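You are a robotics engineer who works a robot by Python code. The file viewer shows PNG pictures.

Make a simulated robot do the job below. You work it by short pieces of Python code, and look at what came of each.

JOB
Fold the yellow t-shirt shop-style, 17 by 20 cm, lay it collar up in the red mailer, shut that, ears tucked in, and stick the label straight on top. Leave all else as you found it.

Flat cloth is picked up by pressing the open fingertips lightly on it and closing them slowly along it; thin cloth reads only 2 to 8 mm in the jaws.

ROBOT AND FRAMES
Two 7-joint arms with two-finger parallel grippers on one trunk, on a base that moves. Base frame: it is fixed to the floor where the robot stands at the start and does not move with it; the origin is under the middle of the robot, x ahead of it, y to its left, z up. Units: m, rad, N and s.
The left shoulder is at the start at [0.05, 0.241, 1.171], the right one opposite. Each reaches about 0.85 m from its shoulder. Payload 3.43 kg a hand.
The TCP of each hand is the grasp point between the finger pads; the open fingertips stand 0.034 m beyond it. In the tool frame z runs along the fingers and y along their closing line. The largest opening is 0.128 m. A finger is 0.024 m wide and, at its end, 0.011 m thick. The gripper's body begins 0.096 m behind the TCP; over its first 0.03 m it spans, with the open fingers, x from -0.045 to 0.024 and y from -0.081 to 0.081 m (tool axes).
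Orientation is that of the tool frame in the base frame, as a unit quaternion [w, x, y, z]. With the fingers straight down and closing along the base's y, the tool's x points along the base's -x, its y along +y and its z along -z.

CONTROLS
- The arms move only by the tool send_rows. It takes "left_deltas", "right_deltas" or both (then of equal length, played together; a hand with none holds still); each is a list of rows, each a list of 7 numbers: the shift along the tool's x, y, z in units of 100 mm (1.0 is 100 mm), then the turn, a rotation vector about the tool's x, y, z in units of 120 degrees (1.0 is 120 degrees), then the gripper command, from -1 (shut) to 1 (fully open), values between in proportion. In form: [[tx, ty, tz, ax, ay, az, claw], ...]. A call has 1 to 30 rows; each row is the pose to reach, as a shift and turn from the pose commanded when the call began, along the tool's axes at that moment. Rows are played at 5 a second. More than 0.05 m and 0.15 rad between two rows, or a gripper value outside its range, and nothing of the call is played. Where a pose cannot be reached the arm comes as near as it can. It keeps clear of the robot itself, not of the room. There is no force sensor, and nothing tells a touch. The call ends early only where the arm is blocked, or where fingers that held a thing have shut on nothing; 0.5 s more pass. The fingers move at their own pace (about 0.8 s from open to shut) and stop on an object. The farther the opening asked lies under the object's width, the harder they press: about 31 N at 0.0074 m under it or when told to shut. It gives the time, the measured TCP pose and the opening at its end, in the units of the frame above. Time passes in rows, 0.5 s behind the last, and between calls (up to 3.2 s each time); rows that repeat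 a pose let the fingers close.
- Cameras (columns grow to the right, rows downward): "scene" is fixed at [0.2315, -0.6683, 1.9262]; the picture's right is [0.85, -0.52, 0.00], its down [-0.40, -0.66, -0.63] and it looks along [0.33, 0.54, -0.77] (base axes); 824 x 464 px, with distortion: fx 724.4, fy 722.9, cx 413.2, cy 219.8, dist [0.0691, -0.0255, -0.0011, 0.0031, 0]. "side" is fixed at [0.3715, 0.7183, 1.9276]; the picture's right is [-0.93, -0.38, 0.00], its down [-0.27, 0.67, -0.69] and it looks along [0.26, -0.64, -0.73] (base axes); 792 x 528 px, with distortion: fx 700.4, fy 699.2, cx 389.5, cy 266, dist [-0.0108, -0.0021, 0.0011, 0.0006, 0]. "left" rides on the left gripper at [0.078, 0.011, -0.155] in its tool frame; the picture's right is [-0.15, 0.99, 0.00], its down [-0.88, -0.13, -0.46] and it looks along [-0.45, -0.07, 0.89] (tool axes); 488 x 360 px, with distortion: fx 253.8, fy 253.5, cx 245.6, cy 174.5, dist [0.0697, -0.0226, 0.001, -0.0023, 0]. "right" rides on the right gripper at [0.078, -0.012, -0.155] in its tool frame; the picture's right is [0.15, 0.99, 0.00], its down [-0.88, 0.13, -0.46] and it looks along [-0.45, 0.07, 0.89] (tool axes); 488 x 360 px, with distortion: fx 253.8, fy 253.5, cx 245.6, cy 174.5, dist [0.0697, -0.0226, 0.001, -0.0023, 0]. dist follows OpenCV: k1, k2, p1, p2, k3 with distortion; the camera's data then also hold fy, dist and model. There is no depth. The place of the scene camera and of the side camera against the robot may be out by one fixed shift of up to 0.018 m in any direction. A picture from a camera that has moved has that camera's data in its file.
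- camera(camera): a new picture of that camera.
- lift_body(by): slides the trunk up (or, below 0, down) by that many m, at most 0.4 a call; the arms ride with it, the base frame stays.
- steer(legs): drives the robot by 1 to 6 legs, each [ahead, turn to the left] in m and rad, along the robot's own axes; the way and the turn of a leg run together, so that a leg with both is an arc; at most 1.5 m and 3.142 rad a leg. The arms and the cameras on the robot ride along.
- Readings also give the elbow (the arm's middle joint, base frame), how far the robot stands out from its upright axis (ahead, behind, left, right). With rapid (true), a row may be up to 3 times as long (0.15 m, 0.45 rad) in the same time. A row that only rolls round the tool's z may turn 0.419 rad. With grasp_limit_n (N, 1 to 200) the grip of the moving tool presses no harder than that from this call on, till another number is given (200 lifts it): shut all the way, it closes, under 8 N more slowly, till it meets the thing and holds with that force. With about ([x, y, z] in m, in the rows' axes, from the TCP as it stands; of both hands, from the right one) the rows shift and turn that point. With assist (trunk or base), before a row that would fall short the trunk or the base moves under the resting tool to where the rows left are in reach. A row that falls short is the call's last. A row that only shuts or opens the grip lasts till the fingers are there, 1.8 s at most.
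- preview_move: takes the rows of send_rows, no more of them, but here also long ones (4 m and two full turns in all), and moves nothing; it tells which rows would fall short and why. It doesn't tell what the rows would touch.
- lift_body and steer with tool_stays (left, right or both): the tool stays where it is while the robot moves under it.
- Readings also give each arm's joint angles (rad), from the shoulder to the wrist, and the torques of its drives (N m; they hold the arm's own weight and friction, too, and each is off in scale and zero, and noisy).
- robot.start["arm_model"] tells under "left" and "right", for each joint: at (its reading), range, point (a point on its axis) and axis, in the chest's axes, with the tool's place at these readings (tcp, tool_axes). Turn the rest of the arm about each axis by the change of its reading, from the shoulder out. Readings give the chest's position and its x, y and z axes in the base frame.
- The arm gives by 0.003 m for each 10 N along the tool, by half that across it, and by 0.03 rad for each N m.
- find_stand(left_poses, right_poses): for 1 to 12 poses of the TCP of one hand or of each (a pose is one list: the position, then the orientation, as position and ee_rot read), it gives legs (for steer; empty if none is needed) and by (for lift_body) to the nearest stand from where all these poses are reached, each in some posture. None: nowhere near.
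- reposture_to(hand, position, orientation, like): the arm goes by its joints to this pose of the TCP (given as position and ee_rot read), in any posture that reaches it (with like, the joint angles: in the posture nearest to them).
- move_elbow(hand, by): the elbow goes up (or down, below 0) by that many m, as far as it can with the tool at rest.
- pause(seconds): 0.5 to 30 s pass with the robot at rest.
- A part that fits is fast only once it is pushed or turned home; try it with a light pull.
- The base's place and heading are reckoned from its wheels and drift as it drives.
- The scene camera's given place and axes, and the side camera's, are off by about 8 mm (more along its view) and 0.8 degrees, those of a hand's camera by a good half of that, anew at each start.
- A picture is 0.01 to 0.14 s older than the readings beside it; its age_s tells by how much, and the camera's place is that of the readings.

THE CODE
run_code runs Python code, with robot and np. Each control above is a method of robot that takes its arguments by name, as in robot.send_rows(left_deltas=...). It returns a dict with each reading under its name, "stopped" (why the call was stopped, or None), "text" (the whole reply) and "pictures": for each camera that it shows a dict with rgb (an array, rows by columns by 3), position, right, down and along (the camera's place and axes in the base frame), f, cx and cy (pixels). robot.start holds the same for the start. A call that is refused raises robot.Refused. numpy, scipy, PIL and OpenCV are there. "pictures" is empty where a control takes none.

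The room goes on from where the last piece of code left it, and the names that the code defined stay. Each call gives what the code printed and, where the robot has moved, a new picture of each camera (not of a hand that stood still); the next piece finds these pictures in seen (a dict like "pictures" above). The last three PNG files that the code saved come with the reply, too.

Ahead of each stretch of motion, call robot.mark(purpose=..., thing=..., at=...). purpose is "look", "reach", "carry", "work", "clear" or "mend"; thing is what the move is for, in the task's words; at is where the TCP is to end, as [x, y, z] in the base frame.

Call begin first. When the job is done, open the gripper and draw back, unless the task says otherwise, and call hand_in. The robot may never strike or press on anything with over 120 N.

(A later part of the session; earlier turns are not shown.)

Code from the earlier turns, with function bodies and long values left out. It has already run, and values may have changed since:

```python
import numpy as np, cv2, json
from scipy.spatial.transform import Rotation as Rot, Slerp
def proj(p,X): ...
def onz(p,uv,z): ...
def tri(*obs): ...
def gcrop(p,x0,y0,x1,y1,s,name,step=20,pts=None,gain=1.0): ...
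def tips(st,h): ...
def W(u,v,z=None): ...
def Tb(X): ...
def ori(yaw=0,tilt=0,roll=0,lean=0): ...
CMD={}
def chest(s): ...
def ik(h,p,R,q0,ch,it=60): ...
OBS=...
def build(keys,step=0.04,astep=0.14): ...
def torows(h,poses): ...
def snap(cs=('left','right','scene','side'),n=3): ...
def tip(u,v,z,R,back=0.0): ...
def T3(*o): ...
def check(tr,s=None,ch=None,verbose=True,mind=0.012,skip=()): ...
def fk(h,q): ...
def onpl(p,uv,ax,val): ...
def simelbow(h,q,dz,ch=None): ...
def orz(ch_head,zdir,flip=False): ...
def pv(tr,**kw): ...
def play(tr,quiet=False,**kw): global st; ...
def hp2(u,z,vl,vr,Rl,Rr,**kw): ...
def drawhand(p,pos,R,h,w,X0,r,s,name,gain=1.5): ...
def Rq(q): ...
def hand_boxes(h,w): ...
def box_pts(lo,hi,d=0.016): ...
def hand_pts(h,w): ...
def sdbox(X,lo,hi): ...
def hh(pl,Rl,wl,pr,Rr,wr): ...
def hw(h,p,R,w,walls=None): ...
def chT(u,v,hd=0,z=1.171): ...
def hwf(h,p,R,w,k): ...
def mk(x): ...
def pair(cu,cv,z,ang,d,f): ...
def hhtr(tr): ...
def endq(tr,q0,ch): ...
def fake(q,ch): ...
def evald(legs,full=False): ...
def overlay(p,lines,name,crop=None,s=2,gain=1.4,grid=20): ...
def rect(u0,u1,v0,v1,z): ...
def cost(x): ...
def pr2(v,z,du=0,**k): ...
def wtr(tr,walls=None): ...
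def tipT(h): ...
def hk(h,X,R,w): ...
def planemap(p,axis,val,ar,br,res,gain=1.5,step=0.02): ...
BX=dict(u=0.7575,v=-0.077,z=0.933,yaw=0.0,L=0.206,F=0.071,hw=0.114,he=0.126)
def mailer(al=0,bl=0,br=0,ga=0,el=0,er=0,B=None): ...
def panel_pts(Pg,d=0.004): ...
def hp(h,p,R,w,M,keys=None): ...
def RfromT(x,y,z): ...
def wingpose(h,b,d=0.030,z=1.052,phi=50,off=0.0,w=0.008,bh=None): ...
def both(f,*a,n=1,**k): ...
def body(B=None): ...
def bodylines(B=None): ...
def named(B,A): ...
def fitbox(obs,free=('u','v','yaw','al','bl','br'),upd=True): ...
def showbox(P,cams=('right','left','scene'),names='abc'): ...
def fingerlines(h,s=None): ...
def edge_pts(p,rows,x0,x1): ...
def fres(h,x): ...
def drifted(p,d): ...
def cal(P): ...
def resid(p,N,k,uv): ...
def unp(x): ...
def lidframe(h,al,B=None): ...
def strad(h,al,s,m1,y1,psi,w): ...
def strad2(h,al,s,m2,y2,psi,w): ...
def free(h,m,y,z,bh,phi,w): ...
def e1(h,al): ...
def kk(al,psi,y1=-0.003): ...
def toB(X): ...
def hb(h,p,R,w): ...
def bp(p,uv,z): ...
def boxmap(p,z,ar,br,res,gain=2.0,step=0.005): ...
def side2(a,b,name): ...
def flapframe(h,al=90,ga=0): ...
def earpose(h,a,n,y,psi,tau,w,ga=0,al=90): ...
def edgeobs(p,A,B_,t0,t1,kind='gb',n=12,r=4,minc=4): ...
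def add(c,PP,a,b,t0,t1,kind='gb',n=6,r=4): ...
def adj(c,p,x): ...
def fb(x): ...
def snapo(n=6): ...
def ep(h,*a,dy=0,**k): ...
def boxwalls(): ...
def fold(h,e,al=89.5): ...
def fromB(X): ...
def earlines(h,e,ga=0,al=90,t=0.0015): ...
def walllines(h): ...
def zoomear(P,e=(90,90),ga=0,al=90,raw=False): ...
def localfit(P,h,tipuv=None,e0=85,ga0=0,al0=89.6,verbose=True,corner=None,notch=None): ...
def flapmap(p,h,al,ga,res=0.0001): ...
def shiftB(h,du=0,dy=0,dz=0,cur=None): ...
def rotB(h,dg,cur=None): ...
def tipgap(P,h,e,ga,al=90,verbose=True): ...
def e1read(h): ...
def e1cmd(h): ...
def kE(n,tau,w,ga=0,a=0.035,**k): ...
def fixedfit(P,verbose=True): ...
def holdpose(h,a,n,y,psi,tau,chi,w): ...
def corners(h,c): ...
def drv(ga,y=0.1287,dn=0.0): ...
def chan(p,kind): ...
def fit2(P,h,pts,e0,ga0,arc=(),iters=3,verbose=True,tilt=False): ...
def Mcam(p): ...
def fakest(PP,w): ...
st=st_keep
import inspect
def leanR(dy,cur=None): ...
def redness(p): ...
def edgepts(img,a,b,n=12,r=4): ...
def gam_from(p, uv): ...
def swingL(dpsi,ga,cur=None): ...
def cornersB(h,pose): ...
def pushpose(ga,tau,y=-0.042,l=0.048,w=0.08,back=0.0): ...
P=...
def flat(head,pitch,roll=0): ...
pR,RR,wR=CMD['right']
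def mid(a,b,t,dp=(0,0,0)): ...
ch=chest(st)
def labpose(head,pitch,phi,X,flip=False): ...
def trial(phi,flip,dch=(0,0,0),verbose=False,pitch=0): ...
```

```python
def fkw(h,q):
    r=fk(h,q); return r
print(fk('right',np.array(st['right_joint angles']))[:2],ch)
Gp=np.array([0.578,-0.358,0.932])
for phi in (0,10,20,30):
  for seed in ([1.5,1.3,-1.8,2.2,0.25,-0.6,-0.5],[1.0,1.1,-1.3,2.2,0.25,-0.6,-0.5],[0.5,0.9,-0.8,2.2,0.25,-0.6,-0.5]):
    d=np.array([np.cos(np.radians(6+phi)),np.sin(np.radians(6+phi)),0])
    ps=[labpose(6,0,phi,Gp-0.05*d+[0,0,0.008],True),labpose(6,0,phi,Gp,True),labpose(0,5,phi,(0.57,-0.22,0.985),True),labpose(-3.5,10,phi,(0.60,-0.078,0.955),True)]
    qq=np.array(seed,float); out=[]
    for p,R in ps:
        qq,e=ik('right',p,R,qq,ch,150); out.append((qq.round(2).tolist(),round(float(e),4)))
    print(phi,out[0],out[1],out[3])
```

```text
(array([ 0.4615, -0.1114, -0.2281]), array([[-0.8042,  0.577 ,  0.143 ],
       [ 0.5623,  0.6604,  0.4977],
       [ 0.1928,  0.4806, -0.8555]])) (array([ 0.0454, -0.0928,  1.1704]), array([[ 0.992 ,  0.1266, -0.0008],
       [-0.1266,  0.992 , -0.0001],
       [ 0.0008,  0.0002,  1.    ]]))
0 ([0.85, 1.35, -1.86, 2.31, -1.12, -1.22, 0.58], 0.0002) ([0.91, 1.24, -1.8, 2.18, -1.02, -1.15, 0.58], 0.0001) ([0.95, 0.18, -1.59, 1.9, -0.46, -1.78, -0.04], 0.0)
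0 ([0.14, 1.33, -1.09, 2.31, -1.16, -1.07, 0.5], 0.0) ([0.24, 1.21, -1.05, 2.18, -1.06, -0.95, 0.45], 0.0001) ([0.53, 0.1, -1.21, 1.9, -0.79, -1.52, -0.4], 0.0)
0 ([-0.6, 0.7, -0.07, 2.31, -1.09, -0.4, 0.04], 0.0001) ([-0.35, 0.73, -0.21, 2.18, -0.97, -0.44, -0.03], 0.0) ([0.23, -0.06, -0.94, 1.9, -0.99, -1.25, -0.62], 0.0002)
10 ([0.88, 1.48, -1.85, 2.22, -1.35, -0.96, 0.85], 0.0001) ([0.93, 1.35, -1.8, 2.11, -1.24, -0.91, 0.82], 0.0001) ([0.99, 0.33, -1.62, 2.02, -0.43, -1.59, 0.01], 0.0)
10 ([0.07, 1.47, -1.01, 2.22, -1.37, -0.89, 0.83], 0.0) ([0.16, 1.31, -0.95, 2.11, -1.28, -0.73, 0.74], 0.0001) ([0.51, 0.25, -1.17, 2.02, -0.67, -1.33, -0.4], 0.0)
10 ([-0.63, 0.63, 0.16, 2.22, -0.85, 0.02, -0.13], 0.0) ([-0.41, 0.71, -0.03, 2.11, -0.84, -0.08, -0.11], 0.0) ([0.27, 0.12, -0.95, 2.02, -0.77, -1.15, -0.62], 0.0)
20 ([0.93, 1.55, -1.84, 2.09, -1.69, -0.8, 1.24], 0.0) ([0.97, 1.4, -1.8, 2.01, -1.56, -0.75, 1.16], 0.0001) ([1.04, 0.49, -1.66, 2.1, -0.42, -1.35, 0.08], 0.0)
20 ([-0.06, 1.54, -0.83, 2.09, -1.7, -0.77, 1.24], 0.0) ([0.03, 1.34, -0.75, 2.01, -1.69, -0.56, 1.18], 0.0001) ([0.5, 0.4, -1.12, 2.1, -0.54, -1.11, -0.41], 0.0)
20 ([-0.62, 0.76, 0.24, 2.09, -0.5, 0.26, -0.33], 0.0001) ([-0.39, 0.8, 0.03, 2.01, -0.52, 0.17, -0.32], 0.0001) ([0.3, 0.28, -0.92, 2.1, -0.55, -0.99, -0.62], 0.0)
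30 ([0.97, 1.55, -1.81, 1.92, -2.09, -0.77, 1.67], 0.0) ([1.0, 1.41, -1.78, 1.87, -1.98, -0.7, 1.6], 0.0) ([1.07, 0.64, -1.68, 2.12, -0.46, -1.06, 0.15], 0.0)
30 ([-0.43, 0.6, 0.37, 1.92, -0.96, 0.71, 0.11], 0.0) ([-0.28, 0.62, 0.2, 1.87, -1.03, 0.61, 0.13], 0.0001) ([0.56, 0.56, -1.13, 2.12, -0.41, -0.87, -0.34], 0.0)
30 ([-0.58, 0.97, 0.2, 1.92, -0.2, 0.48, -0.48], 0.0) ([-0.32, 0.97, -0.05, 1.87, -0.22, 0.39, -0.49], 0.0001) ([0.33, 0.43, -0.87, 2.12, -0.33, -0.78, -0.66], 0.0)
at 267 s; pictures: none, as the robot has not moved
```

```python
def fkW(h,q,c=None):
    c,C=c or ch; x,M,_,_=fk(h,q); return c+C@x,Rot.from_matrix(C@M)
def jpath(h,q0,q1,w0,w1,astep=0.135,step=0.04,e0=None):
    ts=np.linspace(0,1,400); Ps=[fkW(h,q0+t*(q1-q0)) for t in ts]
    s=np.r_[0,np.cumsum([max(np.linalg.norm(b[0]-a[0])/step,(b[1]*a[1].inv()).magnitude()/astep) for a,b in zip(Ps[:-1],Ps[1:])])]
    n=int(np.ceil(s[-1])); tt=np.interp(np.linspace(0,s[-1],n+1)[1:],s,ts)
    return [(*fkW(h,q0+t*(q1-q0)),w0+t*(w1-w0)) for t in tt]
ch=chest(st)
qn=np.array(st['right_joint angles'])
up=(pR+W(-0.008,-0.012,0.032),RR,0.097); qu,e=ik('right',up[0],up[1],qn,ch)
for phi,fl,seed in ((0,True,[1.2,1.35,-2.1,2.31,-1.1,-1.2,0.7]),(15,True,[1.2,1.5,-2.1,2.2,-1.4,-0.9,0.9]),(15,False,[1.35,1.5,-2.2,2.2,-1.4,-0.9,-2.1]),(25,False,[1.35,1.5,-2.2,2.2,-1.6,-0.9,-1.9])):
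    d=np.array([np.cos(np.radians(6+phi)),np.sin(np.radians(6+phi)),0])
    pre=labpose(6,4,phi,Gp-0.065*d+[0,0,0.015],fl); qp,e=ik('right',*pre,np.array(seed),ch,150)
    path=jpath('right',qu,qp,0.097,0.036)
    print(phi,fl,qp.round(2),len(path)); print(np.round([Tb(p+R.apply([0,0,.034])) for p,R,w in path[::2]],3).tolist())
    print('box',[min(hb('right',*x).values()) for x in path[::2]])
    lo,hi=map(np.array,OBS['disp']); print('disp',[round(float(sdbox(Tb(p+R.apply(hand_pts('right',w))),lo,hi).min()),3) for p,R,w in path[::2]])
    rest=[(*labpose(6,0,phi,Gp,fl),0.03),(*labpose(6,0,phi,Gp+[-0.02,0,0.05],fl),0.0),(*labpose(0,5,phi,(0.57,-0.22,0.985),fl),0),(*labpose(-3.5,10,phi,(0.60,-0.078,0.955),fl),0)]
    qq=qp
    for p,R,w in rest: qq,e=ik('right',p,R,qq,ch); 
    print('end',qq.round(2),e)
    allp=[up]+path+rest
    t=robot.preview_move(right_deltas=torows('right',allp))['text'] if len(allp)<=30 else 'long'
    print(t[:300])
```

```text
0 True [ 1.15  1.41 -2.16  2.41 -1.04 -1.21  0.55] 26
[[0.513, -0.18, 0.937], [0.511, -0.16, 0.933], [0.51, -0.146, 0.933], [0.511, -0.138, 0.935], [0.514, -0.135, 0.94], [0.519, -0.139, 0.945], [0.525, -0.149, 0.95], [0.53, -0.166, 0.954], [0.535, -0.189, 0.957], [0.538, -0.218, 0.958], [0.538, -0.254, 0.956], [0.533, -0.295, 0.953], [0.522, -0.34, 0.949]]
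box [0.0318, 0.0269, 0.0225, 0.019, 0.0164, 0.0098, 0.0021, -0.0047, -0.001, 0.023, 0.0492, 0.0545, 0.0535]
disp [0.082, 0.078, 0.068, 0.064, 0.051, 0.038, 0.044, 0.049, 0.041, 0.029, 0.014, 0.011, 0.027]
end [ 1.13  0.16 -1.75  1.9  -0.29 -1.85  0.14] 0.00019633735133417257
long
15 True [ 1.21  1.63 -2.11  2.25 -1.47 -0.75  1.03] 26
[[0.518, -0.19, 0.936], [0.524, -0.188, 0.928], [0.53, -0.189, 0.922], [0.535, -0.193, 0.918], [0.54, -0.2, 0.915], [0.544, -0.21, 0.913], [0.546, -0.222, 0.913], [0.548, -0.239, 0.915], [0.548, -0.258, 0.917], [0.546, -0.28, 0.921], [0.542, -0.306, 0.927], [0.534, -0.334, 0.933], [0.524, -0.365, 0.942]]
box [0.0314, 0.0163, 0.0003, -0.0051, -0.0015, 0.0142, 0.0029, 0.0066, 0.0244, 0.027, 0.0311, 0.0371, 0.0471]
disp [0.074, 0.077, 0.064, 0.043, 0.02, -0.001, 0.0, -0.007, -0.009, -0.014, -0.004, 0.009, 0.022]
end [ 1.21  0.38 -1.84  2.07 -0.32 -1.55  0.22] 1.2674125751978433e-06
long
15 False [ 1.34  1.64 -2.23  2.25 -1.48 -0.74 -2.11] 10
[[0.524, -0.191, 0.929], [0.54, -0.203, 0.915], [0.548, -0.236, 0.913], [0.546, -0.286, 0.922], [0.53, -0.348, 0.937]]
box [0.0276, 0.0084, 0.0133, 0.0244, 0.0426]
disp [0.063, 0.048, 0.027, -0.0, 0.014]
end [ 1.29  0.36 -1.92  2.07 -0.28 -1.57 -2.84] 1.5108298268754795e-06
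right hand would fall short: row 15 (row 15: the arm would meet the other arm; short by 0.079 m and 0.052 rad; the last pose is in reach with the trunk moved by -0.25 m; with assist the robot looks for a place from which the rows are in reach)
25 False [ 1.39  1.67 -2.19  2.08 -1.97 -0.63 -1.58] 9
[[0.538, -0.203, 0.93], [0.574, -0.237, 0.915], [0.588, -0.286, 0.91], [0.572, -0.341, 0.92], [0.522, -0.392, 0.947]]
box [0.0224, 0.0134, 0.0114, 0.0246, 0.0534]
disp [0.05, 0.01, -0.019, -0.022, 0.023]
end [ 1.37  0.49 -2.01  2.11 -0.36 -1.33 -2.75] 1.277295205465946e-06
right hand would fall short: row 14 (row 14: the arm would meet the other arm; short by 0.042 m and 0.035 rad; the last pose is in reach with the trunk moved by -0.2 m; with assist the robot looks for a place from which the rows are in reach)
at 267 s; pictures: scene, side
```

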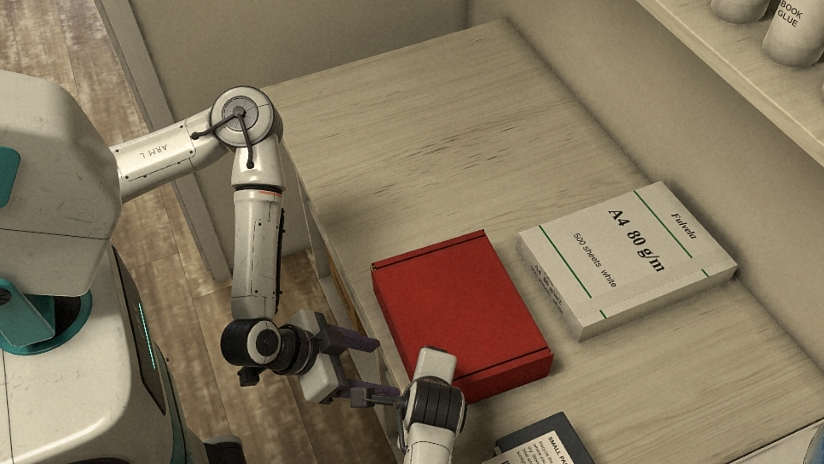

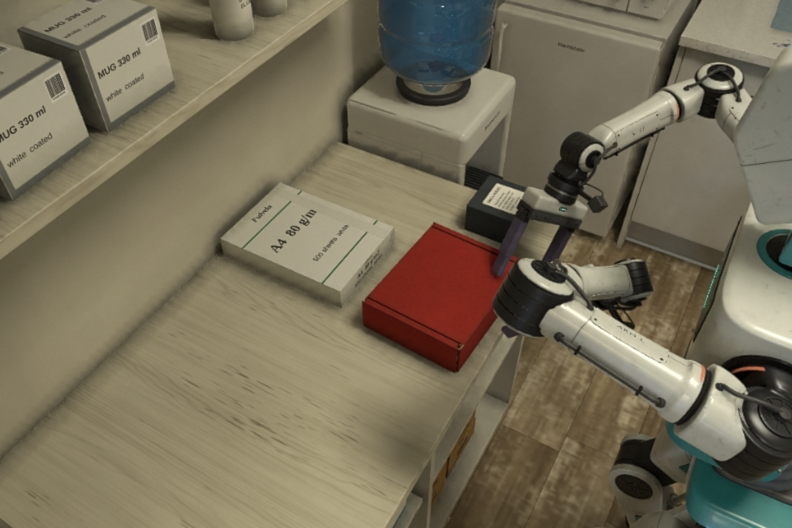

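```python
PHI=20
d=np.array([np.cos(np.radians(6+PHI)),np.sin(np.radians(6+PHI)),0])
pre=labpose(6,6,PHI,Gp-0.06*d+[0,0,0.022]); qp,e=ik('right',*pre,np.array([1.38,1.6,-2.2,2.15,-1.6,-0.7,-1.9]),ch,150); print(qp.round(2),e)
def tipq(q): p,R=fkW('right',q); return Tb(p+R.apply([0,0,.034]))
up=(pR+W(-0.006,-0.010,0.022),RR,0.097); qu,e=ik('right',up[0],up[1],qn,ch)
N=11; path=[]; QS=[]
A0=tipq(qu);A1=tipq(qp)
for i in range(1,N+1):
    t=i/N; q=qu+t*(qp-qu); X=A0+t*(A1-A0)+np.array([-0.005,0,0.04])*np.sin(np.pi*t**0.8)
    for _ in range(10):
        J=np.array([(tipq(q+1e-4*np.eye(7)[k])-tipq(q))/1e-4 for k in range(4)]).T; q[:4]+=np.linalg.pinv(J)@(X-tipq(q))
    QS.append(q.copy()); path.append((*fkW('right',q),0.097+(0.036-0.097)*t))
path[-1]=(*pre,0.036)
print(np.round(QS,2)); rr=[mid(CMD['right'],up,0.5),up]+path
print('rot steps',np.round([(b[1]*a[1].inv()).magnitude() for a,b in zip(rr[:-1],rr[1:])],3))
RL=ori(np.degrees(BX['yaw']),15,0,-8)
wait=(tip(0.66,-0.075,1.04,RL),RL,0.04)
L0=CMD['left']; c1=L0[0]+W(-0.03,0.05,0.11); c2=wait[0]+W(-0.10,0.04,0.0)
ll=[]
for i in range(1,len(rr)+1):
    t=i/len(rr); p=(1-t)**3*L0[0]+3*t*(1-t)**2*c1+3*t*t*(1-t)*c2+t**3*wait[0]; m=mid(L0,wait,t); ll.append((p,m[1],m[2]))
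tr={'left':ll,'right':rr}
print(hhtr(tr),'box R',[min(hb('right',*x).values()) for x in rr],'box L',[min(hb('left',*x).values()) for x in ll])
lo,hi=map(np.array,OBS['disp']); print('disp',[round(float(sdbox(Tb(p+R.apply(hand_pts('right',w))),lo,hi).min()),3) for p,R,w in rr])
check(tr,skip=('lid','box','table'))
rest=[(*labpose(6,0,PHI,Gp),0.03),(*labpose(6,0,PHI,Gp+[-0.02,0,0.05]),0.0),(*labpose(0,5,PHI,(0.57,-0.22,0.985)),0),(*labpose(-3.5,10,PHI,(0.60,-0.078,0.955)),0)]
trf={'left':ll+[ll[-1]]*4,'right':rr+rest}; print(hhtr(trf)); check(trf,skip=('lid','box','table','disp')); print(pv(trf))
```

```text
[ 1.39  1.7  -2.18  2.2  -1.67 -0.56 -1.87] 3.240404555094766e-05
[[ 1.78  1.1  -1.84  2.08 -1.36  0.81 -1.57]
 [ 1.77  1.26 -1.86  2.17 -1.39  0.67 -1.6 ]
 [ 1.75  1.4  -1.89  2.23 -1.42  0.54 -1.63]
 [ 1.71  1.51 -1.92  2.28 -1.45  0.4  -1.66]
 [ 1.67  1.6  -1.95  2.31 -1.48  0.26 -1.69]
 [ 1.62  1.67 -1.98  2.33 -1.51  0.13 -1.72]
 [ 1.57  1.71 -2.02  2.33 -1.54 -0.01 -1.75]
 [ 1.52  1.73 -2.06  2.32 -1.58 -0.15 -1.78]
 [ 1.47  1.73 -2.1   2.29 -1.61 -0.29 -1.81]
 [ 1.43  1.72 -2.14  2.25 -1.64 -0.42 -1.84]
 [ 1.39  1.7  -2.18  2.2  -1.67 -0.56 -1.87]]
rot steps [0.    0.162 0.153 0.144 0.131 0.118 0.104 0.093 0.084 0.079 0.077 0.079]
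(np.float64(0.047), 1) box R [0.0155, 0.0251, 0.0428, 0.0563, 0.0646, 0.0733, 0.0789, 0.0797, 0.079, 0.0758, 0.072, 0.0665, 0.0613] box L [0.0361, 0.0379, 0.0415, 0.0483, 0.0561, 0.0619, 0.0694, 0.0791, 0.0906, 0.1039, 0.1157, 0.1216, 0.1275]
disp [0.067, 0.069, 0.066, 0.062, 0.055, 0.047, 0.042, 0.039, 0.035, 0.032, 0.029, 0.026, 0.023]
left n 13 ikerr 0.0000 {} q [ 1.9   0.19 -1.7   1.12 -1.36  1.38 -2.29] elbowT [0.399 0.194 1.268]
right n 13 ikerr 0.0001 {} q [ 1.4   1.7  -2.18  2.2  -1.67 -0.56 -1.87] elbowT [ 0.085 -0.637  1.163]
arm-arm (0.05, 0) OK
(np.float64(0.047), 1)
left n 17 ikerr 0.0000 {} q [ 1.9   0.19 -1.7   1.12 -1.36  1.38 -2.29] elbowT [0.399 0.194 1.268]
right n 17 ikerr 0.0001 {} q [ 1.34  0.42 -1.97  2.1  -0.31 -1.45 -2.79] elbowT [ 0.39  -0.436  1.097]
arm-arm (0.05, 0) OK
True
at 267 s; pictures: scene, side
```

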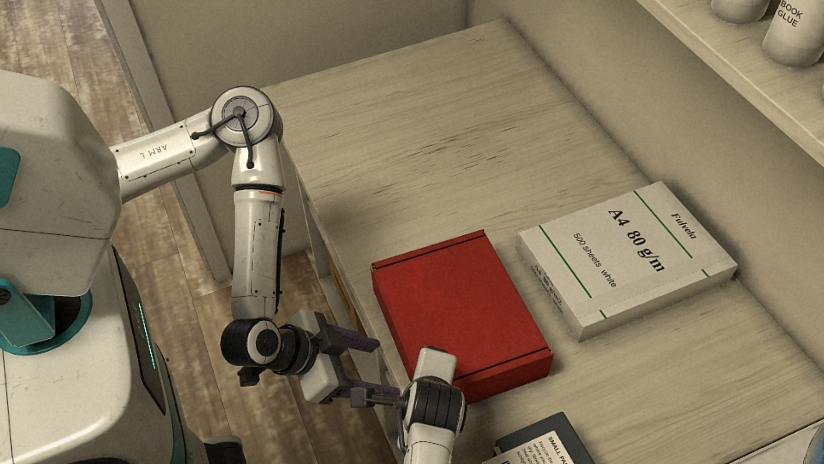

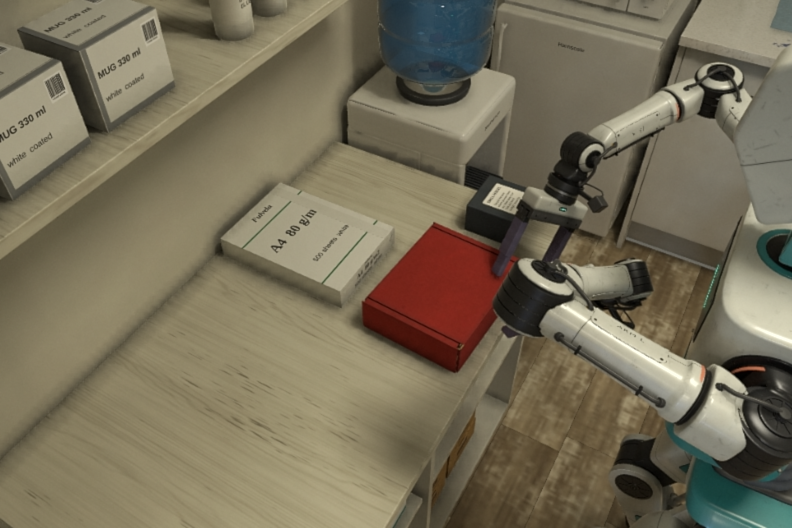

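```python
N=13; path=[]
for i in range(1,N+1):
    t=(i/N)**1.08; q=qu+t*(qp-qu); X=A0+t*(A1-A0)+np.array([-0.005,0,0.04])*np.sin(np.pi*t**0.8)
    for _ in range(10):
        J=np.array([(tipq(q+1e-4*np.eye(7)[k])-tipq(q))/1e-4 for k in range(4)]).T; q[:4]+=np.linalg.pinv(J)@(X-tipq(q))
    path.append((*fkW('right',q),0.097+(0.036-0.097)*t))
path[-1]=(*pre,0.036); rr=[mid(CMD['right'],up,0.5),up]+path
ll=[]
for i in range(1,len(rr)+1):
    t=i/len(rr); p=(1-t)**3*L0[0]+3*t*(1-t)**2*c1+3*t*t*(1-t)*c2+t**3*wait[0]; m=mid(L0,wait,t); ll.append((p,m[1],m[2]))
tr={'left':ll,'right':rr}
def steps(tr): return {h:(round(max(np.linalg.norm(b[0]-a[0]) for a,b in zip([CMD[h]]+v[:-1],v)),3),round(max((b[1]*a[1].inv()).magnitude() for a,b in zip([CMD[h]]+v[:-1],v)),3)) for h,v in tr.items()}
print(steps(tr),hhtr(tr))
if check(tr,skip=('lid','box','table')) and pv(tr):
    robot.mark(purpose='reach',thing='label',at=list(map(float,pre[0])))
    play(tr)
    P=snap(['scene','side','right','left'],6)
    gcrop(P['right'],120,40,400,280,5,'a.png',20,gain=1.5)
    gcrop(P['side'],450,160,600,270,8,'b.png',20,gain=1.6)
```

```text
{'left': (np.float64(0.024), 0.032), 'right': (np.float64(0.02), 0.12)} (np.float64(0.05), 1)
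left n 15 ikerr 0.0000 {} q [ 1.9   0.19 -1.7   1.12 -1.36  1.38 -2.29] elbowT [0.399 0.194 1.267]
right n 15 ikerr 0.0001 {} q [ 1.4   1.7  -2.18  2.2  -1.67 -0.56 -1.87] elbowT [ 0.085 -0.637  1.163]
arm-arm (0.051, 0) OK
left T [ 0.6522 -0.0711  1.0718] err [ 0.0006 -0.0013 -0.0007] rot 0.003 w 0.0392 elbowT [0.399 0.192 1.267] q [ 1.9   0.18 -1.7   1.12 -1.36  1.38 -2.29]
right T [ 0.4936 -0.399   0.9569] err [-0.0001  0.0002 -0.0004] rot 0.003 w 0.0362 elbowT [ 0.087 -0.637  1.165] q [ 1.34  1.7  -2.12  2.21 -1.66 -0.56 -1.88]
t 270.9 chestT [ 0.058 -0.086  1.17 ] stopped None
at 271 s; pictures: scene, right, left, side, a.png, b.png
```

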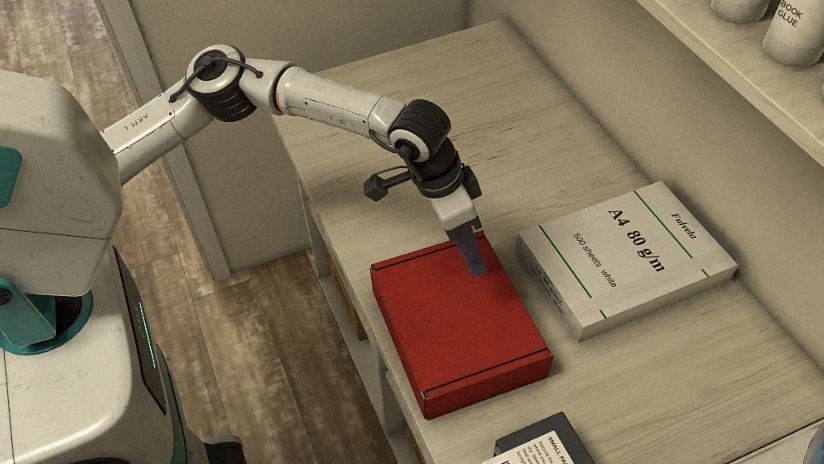

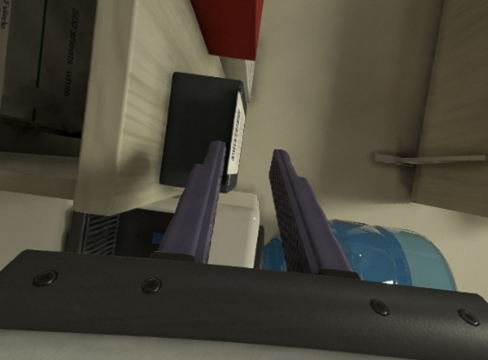

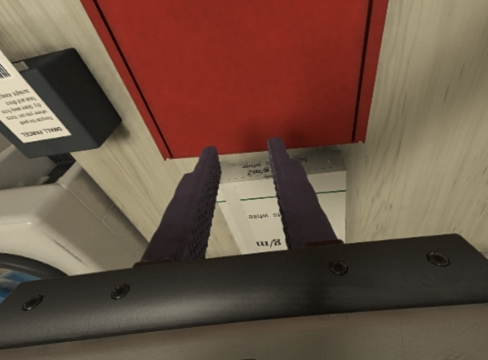

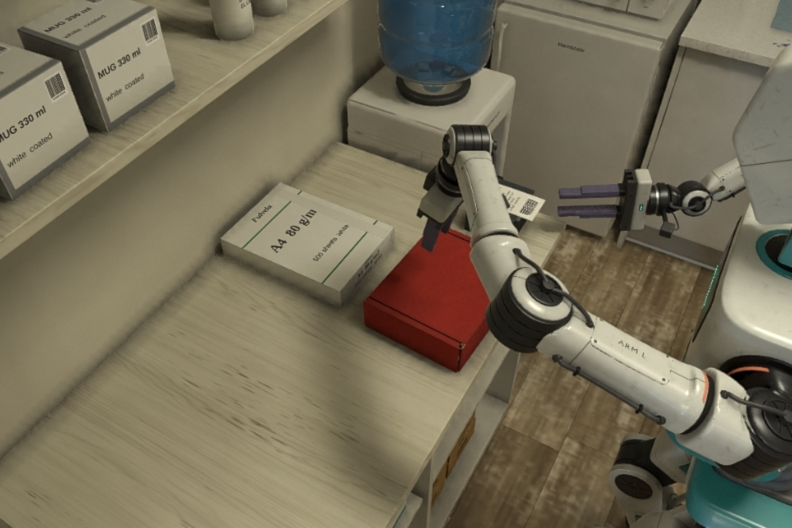

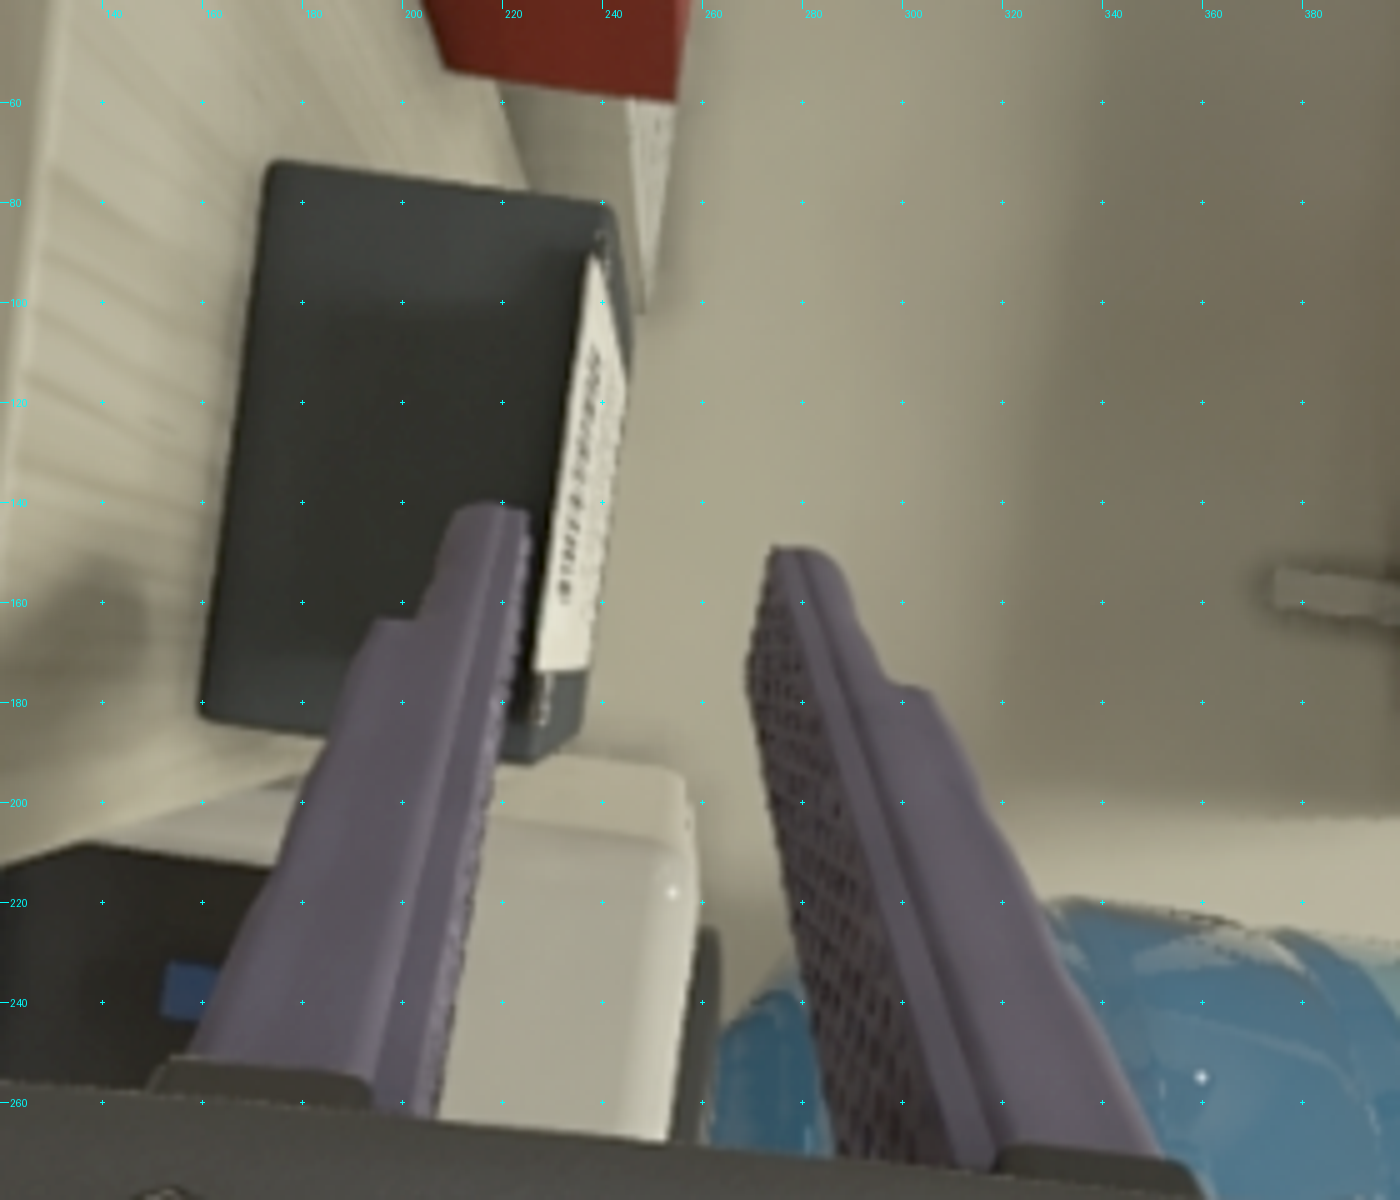

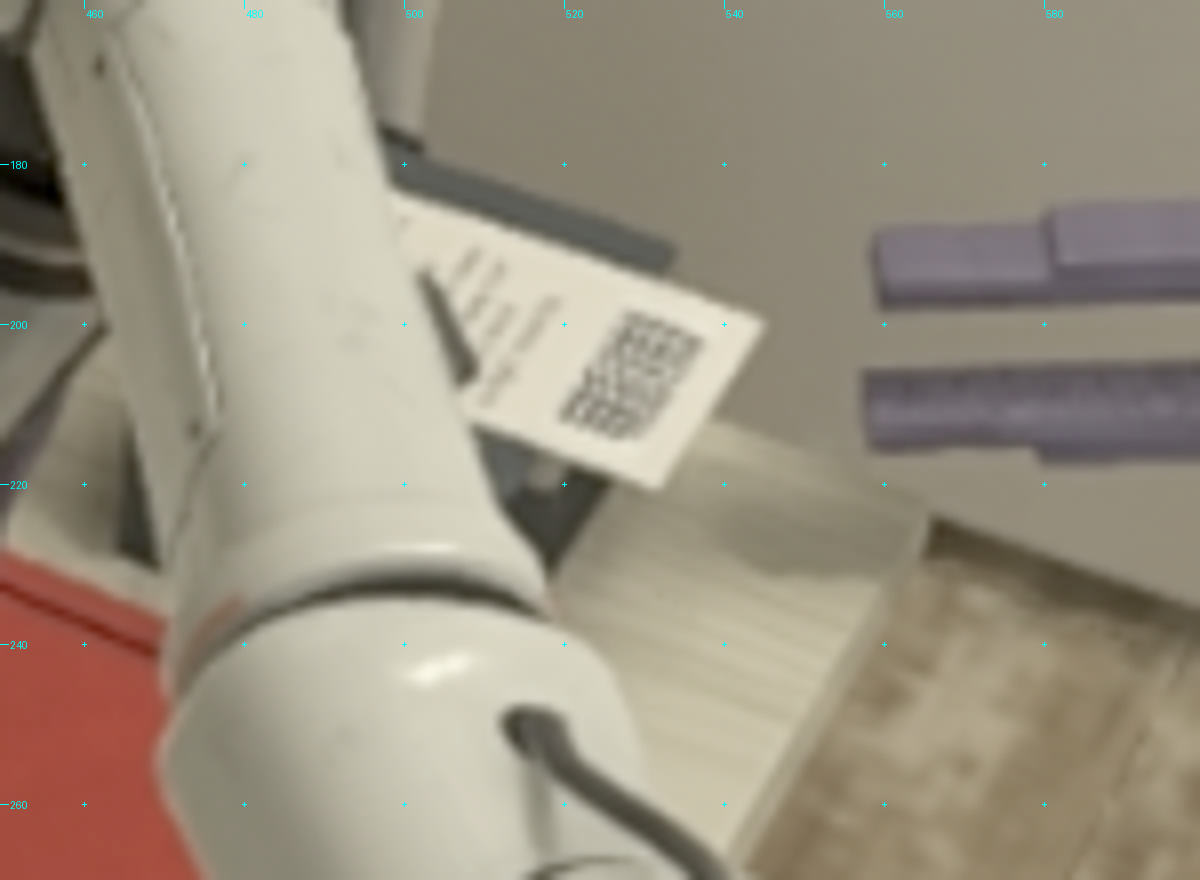

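```python
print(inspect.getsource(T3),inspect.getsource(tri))
r_,s_,l_,c_=P['right'],P['side'],P['left'],P['scene']
for nm,o in (('near-left',((r_,(237.5,90.5)),(s_,(531.7,221)))),('near-right',((r_,(226,173.5)),(s_,(545.3,199.7)))),
             ('far-left',((r_,(245.5,117)),(s_,(481.7,202.2)),(c_,(553.7,429.5)))),('far-right',((r_,(237,173.5)),(s_,(496.5,182.3))))):
    print(nm,T3(*o))
for uv in ((173,71.5),(159.5,182.5)): print('foot',Tb(onz(r_,uv,0.860)))
gcrop(l_,0,30,140,170,8,'a.png',10,gain=1.5)
gcrop(r_,205,70,265,200,10,'b.png',10,gain=1.8)
print(tipT('right'))
```

```text
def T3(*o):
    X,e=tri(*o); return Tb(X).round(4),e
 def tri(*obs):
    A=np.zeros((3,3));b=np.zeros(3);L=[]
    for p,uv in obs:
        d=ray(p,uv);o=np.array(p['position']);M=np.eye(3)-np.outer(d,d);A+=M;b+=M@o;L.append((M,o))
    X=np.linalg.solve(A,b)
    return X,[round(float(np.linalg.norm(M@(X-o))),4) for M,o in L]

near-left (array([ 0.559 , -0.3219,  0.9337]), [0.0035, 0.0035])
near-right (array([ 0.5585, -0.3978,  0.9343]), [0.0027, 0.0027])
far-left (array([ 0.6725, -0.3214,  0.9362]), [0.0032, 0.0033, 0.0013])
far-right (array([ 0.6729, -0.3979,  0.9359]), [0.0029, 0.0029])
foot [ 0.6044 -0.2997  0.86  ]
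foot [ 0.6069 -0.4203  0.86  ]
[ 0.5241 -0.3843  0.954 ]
at 271 s; pictures: a.png, b.png
```

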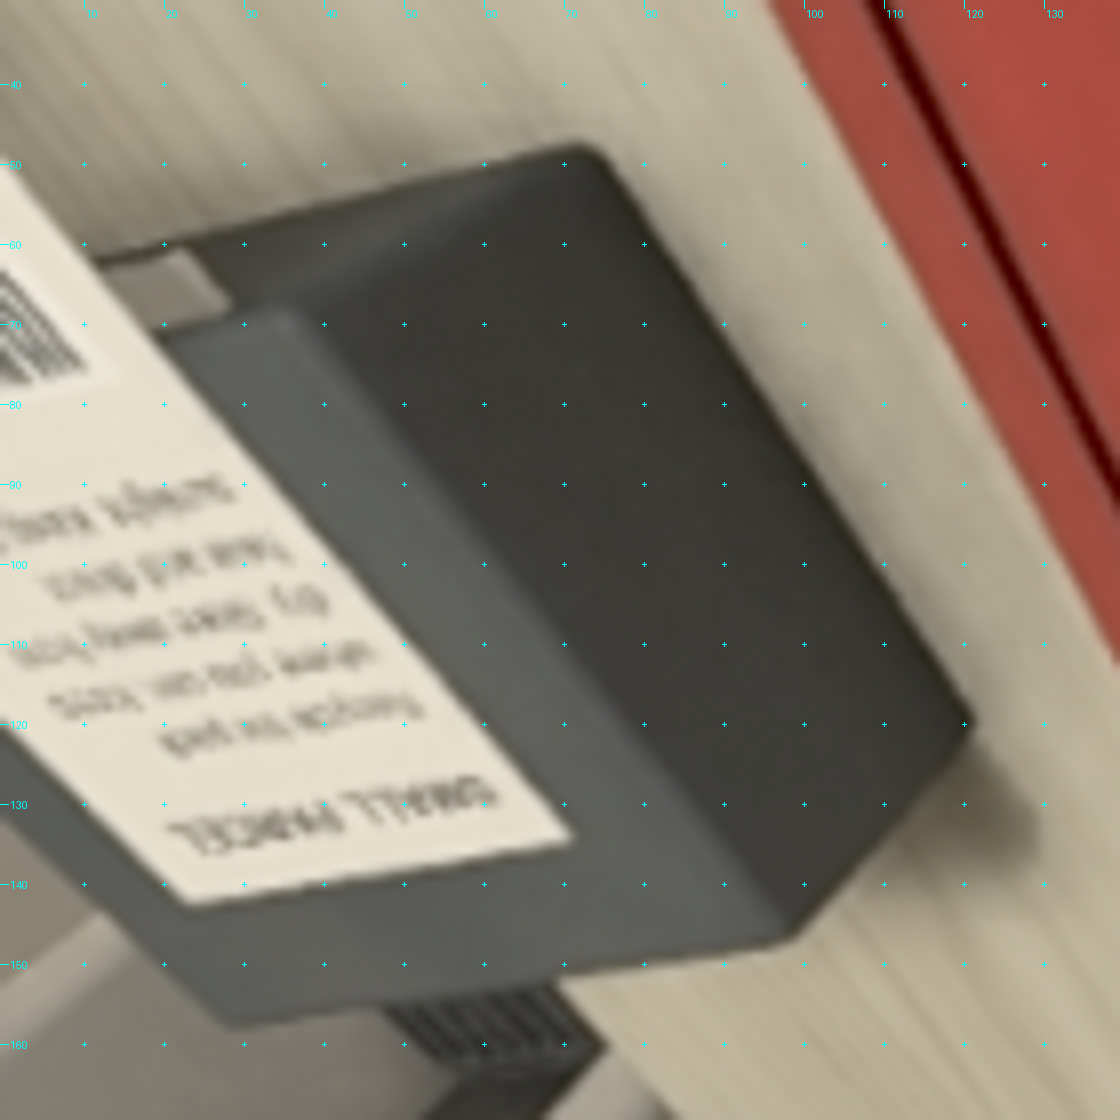

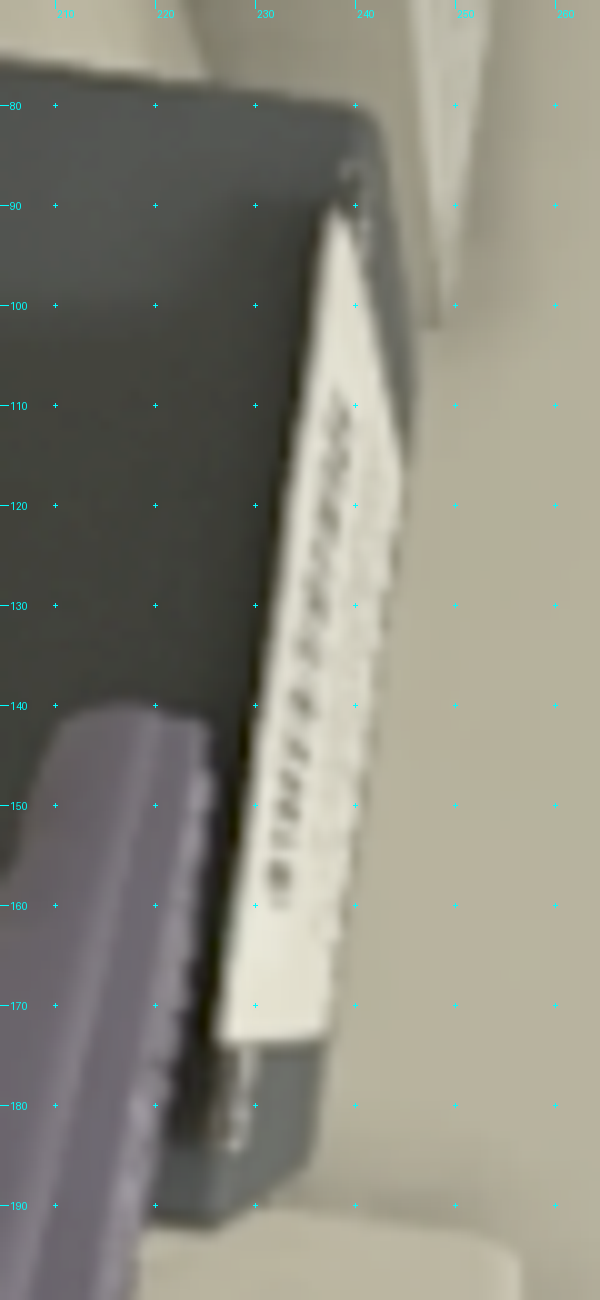

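```python
print('far-left',T3((r_,(245.0,116.5)),(l_,(71,134.7))),'far-right',T3((r_,(237,173.3)),(l_,(23,142.7))))
print('plate corner',T3((r_,(239,85.5)),(l_,(21.8,60.5))),Tb(onz(l_,(21.8,60.5),0.935)),Tb(onz(s_,(518.5,220.5),0.934)))
for uv in ((71,134.7),(23,142.7),(0,50.5)): print('left',Tb(onz(l_,uv,0.936)))
for uv in ((531.7,221),(545.3,199.7),(481.7,202.2),(496.5,182.3)): print('side',Tb(onz(s_,uv,0.935)))
for uv in ((237.5,90.3),(226.2,173.6)): print('right',onpl(r_,uv,0,0.558))
print(Tb(r_['position']))
print('tips side',[proj(s_,np.array([x])) for x in tips(st,'right')] )
```

```text
far-left (array([ 0.6711, -0.321 ,  0.9365]), [0.0024, 0.0024]) far-right (array([ 0.6715, -0.3979,  0.936 ]), [0.0026, 0.0026])
plate corner (array([ 0.5819, -0.3103,  0.9327]), [0.0027, 0.0027]) [ 0.5805 -0.3042  0.935 ] [ 0.5816 -0.3044  0.934 ]
left [ 0.6701 -0.3181  0.936 ]
left [ 0.6703 -0.3934  0.936 ]
left [ 0.5678 -0.3174  0.936 ]
side [ 0.5569 -0.3155  0.935 ]
side [ 0.5575 -0.3929  0.935 ]
side [ 0.6722 -0.3178  0.935 ]
side [ 0.6722 -0.3945  0.935 ]
right [ 0.558 -0.325  0.937]
right [ 0.558 -0.4    0.937]
[ 0.3301 -0.3951  0.9623]
tips side [array([[559.0365, 203.6849]]), array([[560.1094, 210.8848]]), array([[560.0737, 190.2695]]), array([[561.1778, 197.4331]])]
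at 271 s; pictures: none, as the robot has not moved
```

```python
PHI=17; Gp=np.array([0.571,-0.359,0.9358]); d=np.array([np.cos(np.radians(PHI)),np.sin(np.radians(PHI)),0])
keys=[{'right':(*labpose(0,1.5,PHI+2,Gp-0.032*d+[0,0,0.002]),0.032),'n':2},{'right':(*labpose(0,0,PHI,Gp),0.024),'n':3}]
tr=build(keys); print([min(hb('right',*x).values()) for x in tr['right']])
if check(tr,skip=('lid','box','table','disp')) and pv(tr):
    robot.mark(purpose='reach',thing='label',at=list(map(float,tr['right'][-1][0])))
    play(tr)
    P=snap(['scene','side','right','left'],6)
    gcrop(P['right'],170,70,330,230,7,'a.png',10,gain=1.6)
    gcrop(P['side'],480,165,600,255,9,'b.png',10,gain=1.6)
```

```text
[0.0533, 0.0453, 0.0458, 0.045, 0.0351]
right n 5 ikerr 0.0001 {} q [ 1.29  1.35 -2.21  2.13 -1.25 -0.97 -2.27] elbowT [ 0.188 -0.625  1.135]
arm-arm (0.351, 4) OK
left T [ 0.6522 -0.071   1.0718] err [ 0.0007 -0.0012 -0.0007] rot 0.003 w 0.0392 elbowT [0.399 0.192 1.267] q [ 1.9   0.18 -1.7   1.12 -1.36  1.38 -2.29]
right T [ 0.5392 -0.3692  0.9352] err [ 0.0007 -0.0002 -0.0006] rot 0.002 w 0.0232 elbowT [ 0.186 -0.625  1.134] q [ 1.26  1.35 -2.17  2.13 -1.25 -0.96 -2.26]
t 272.5 chestT [ 0.058 -0.086  1.17 ] stopped None
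at 273 s; pictures: scene, right, side, a.png, b.png
```

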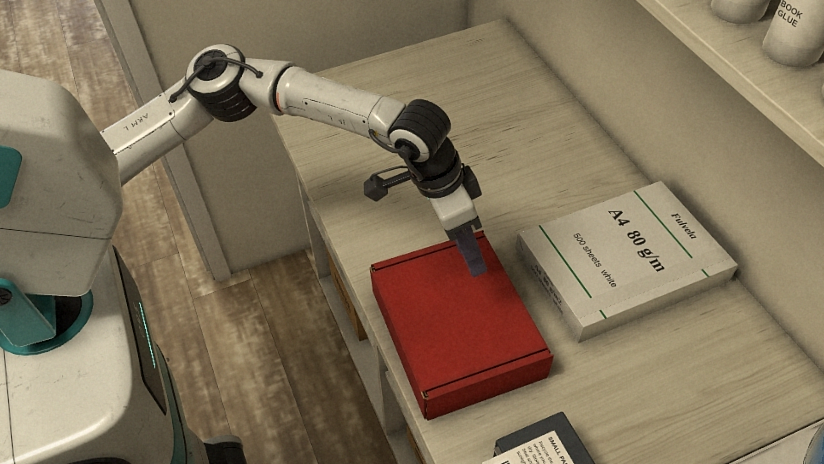

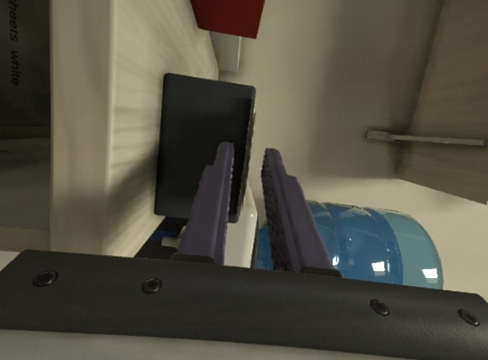

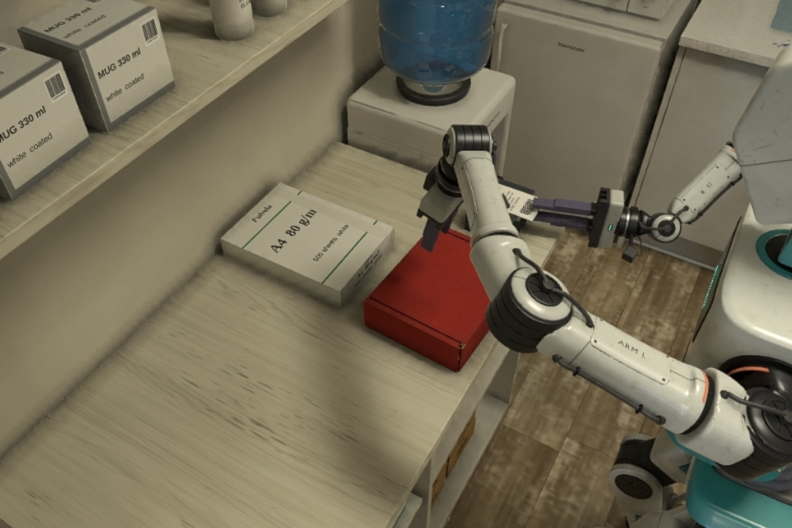

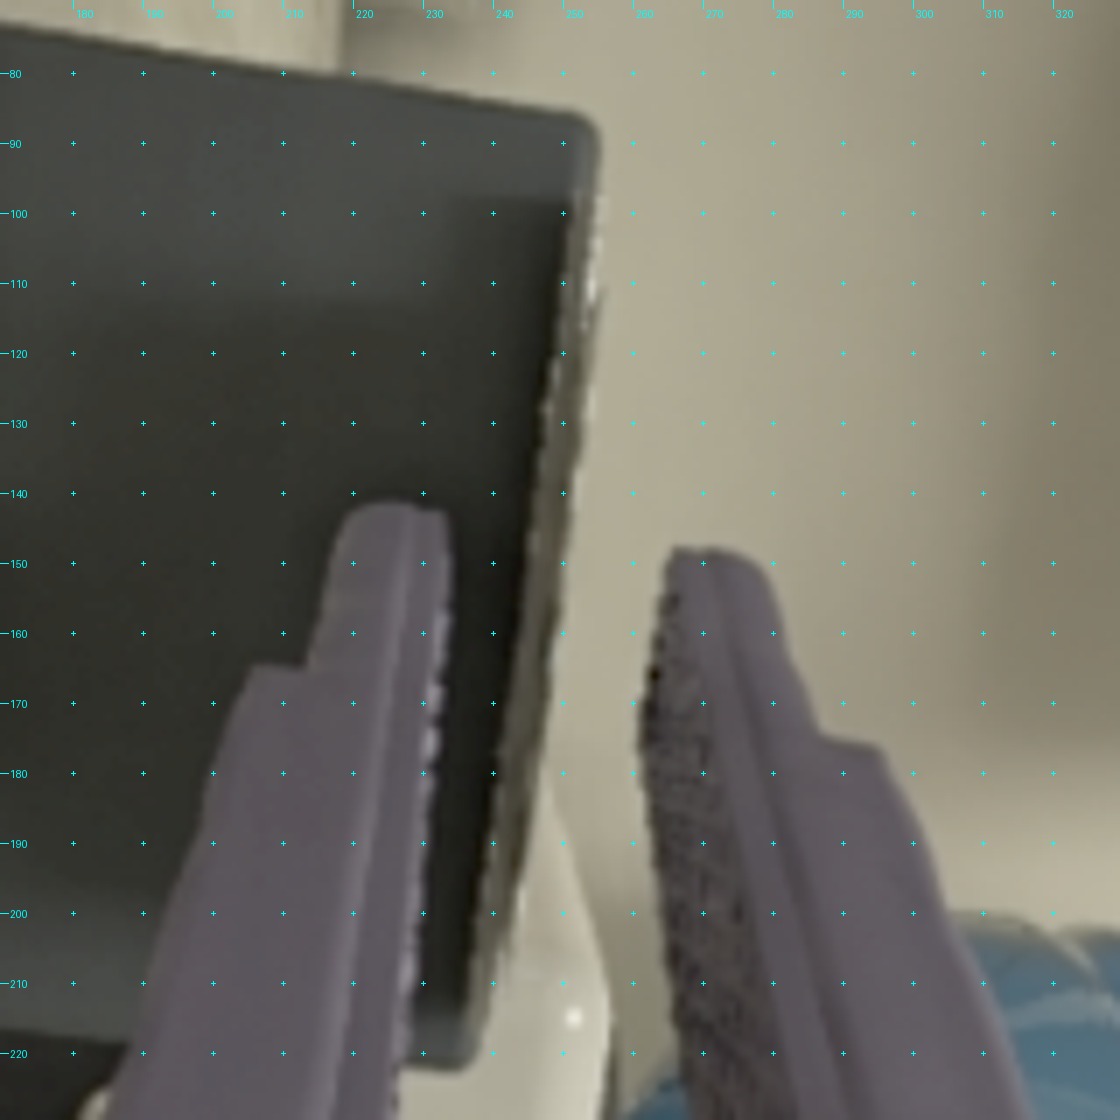

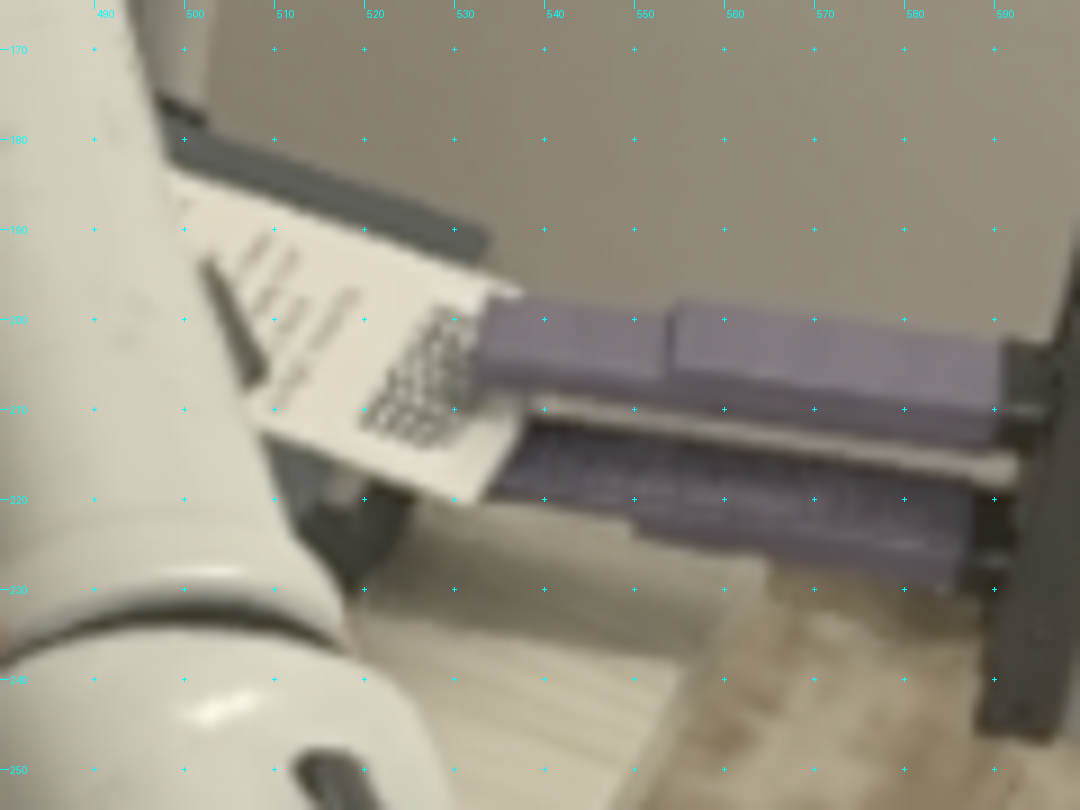

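```python
G1=Gp+[0,0,0.001]
robot.mark(purpose='work',thing='label',at=list(map(float,labpose(0,8,PHI,G1+[-0.015,0,0.03])[0])))
tr=build([{'right':(*labpose(0,0,PHI,G1),0.0),'n':1},{'right':(*labpose(0,0,PHI,G1),0.0),'n':1}])
tr['right']=[tr['right'][0]]*4
play(tr)
tr=build([{'right':(*labpose(0,4,PHI,G1+[-0.003,0,0.008]),0.0),'n':2},{'right':(*labpose(0,8,PHI,G1+[-0.015,0,0.03]),0.0),'n':3}])
play(tr)
P=snap(['scene','side','right','left'],6)
gcrop(P['right'],150,60,330,230,6,'a.png',10,gain=1.6)
gcrop(P['side'],480,155,600,255,9,'b.png',10,gain=1.6)
gcrop(P['left'],0,20,140,170,7,'c.png',10,gain=1.5)
```

```text
left T [ 0.6522 -0.0709  1.0719] err [ 0.0006 -0.0011 -0.0006] rot 0.003 w 0.0392 elbowT [0.399 0.193 1.267] q [ 1.9   0.18 -1.7   1.12 -1.36  1.38 -2.29]
right T [ 0.5391 -0.3692  0.9362] err [ 0.0006 -0.0003 -0.0006] rot 0.002 w 0.0002 elbowT [ 0.185 -0.626  1.134] q [ 1.26  1.35 -2.17  2.13 -1.25 -0.96 -2.26]
t 273.7 chestT [ 0.058 -0.086  1.17 ] stopped None
left T [ 0.6523 -0.071   1.0717] err [ 0.0008 -0.0012 -0.0008] rot 0.003 w 0.0392 elbowT [0.399 0.193 1.267] q [ 1.9   0.18 -1.7   1.12 -1.36  1.38 -2.29]
right T [ 0.524  -0.3692  0.9711] err [ 0.0002 -0.0002 -0.0002] rot 0.005 w 0.0002 elbowT [ 0.134 -0.636  1.155] q [ 1.38  1.54 -2.1   2.33 -0.98 -0.7  -2.46]
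t 275.2 chestT [ 0.058 -0.086  1.17 ] stopped None
at 275 s; pictures: scene, right, side, a.png, b.png, c.png
```

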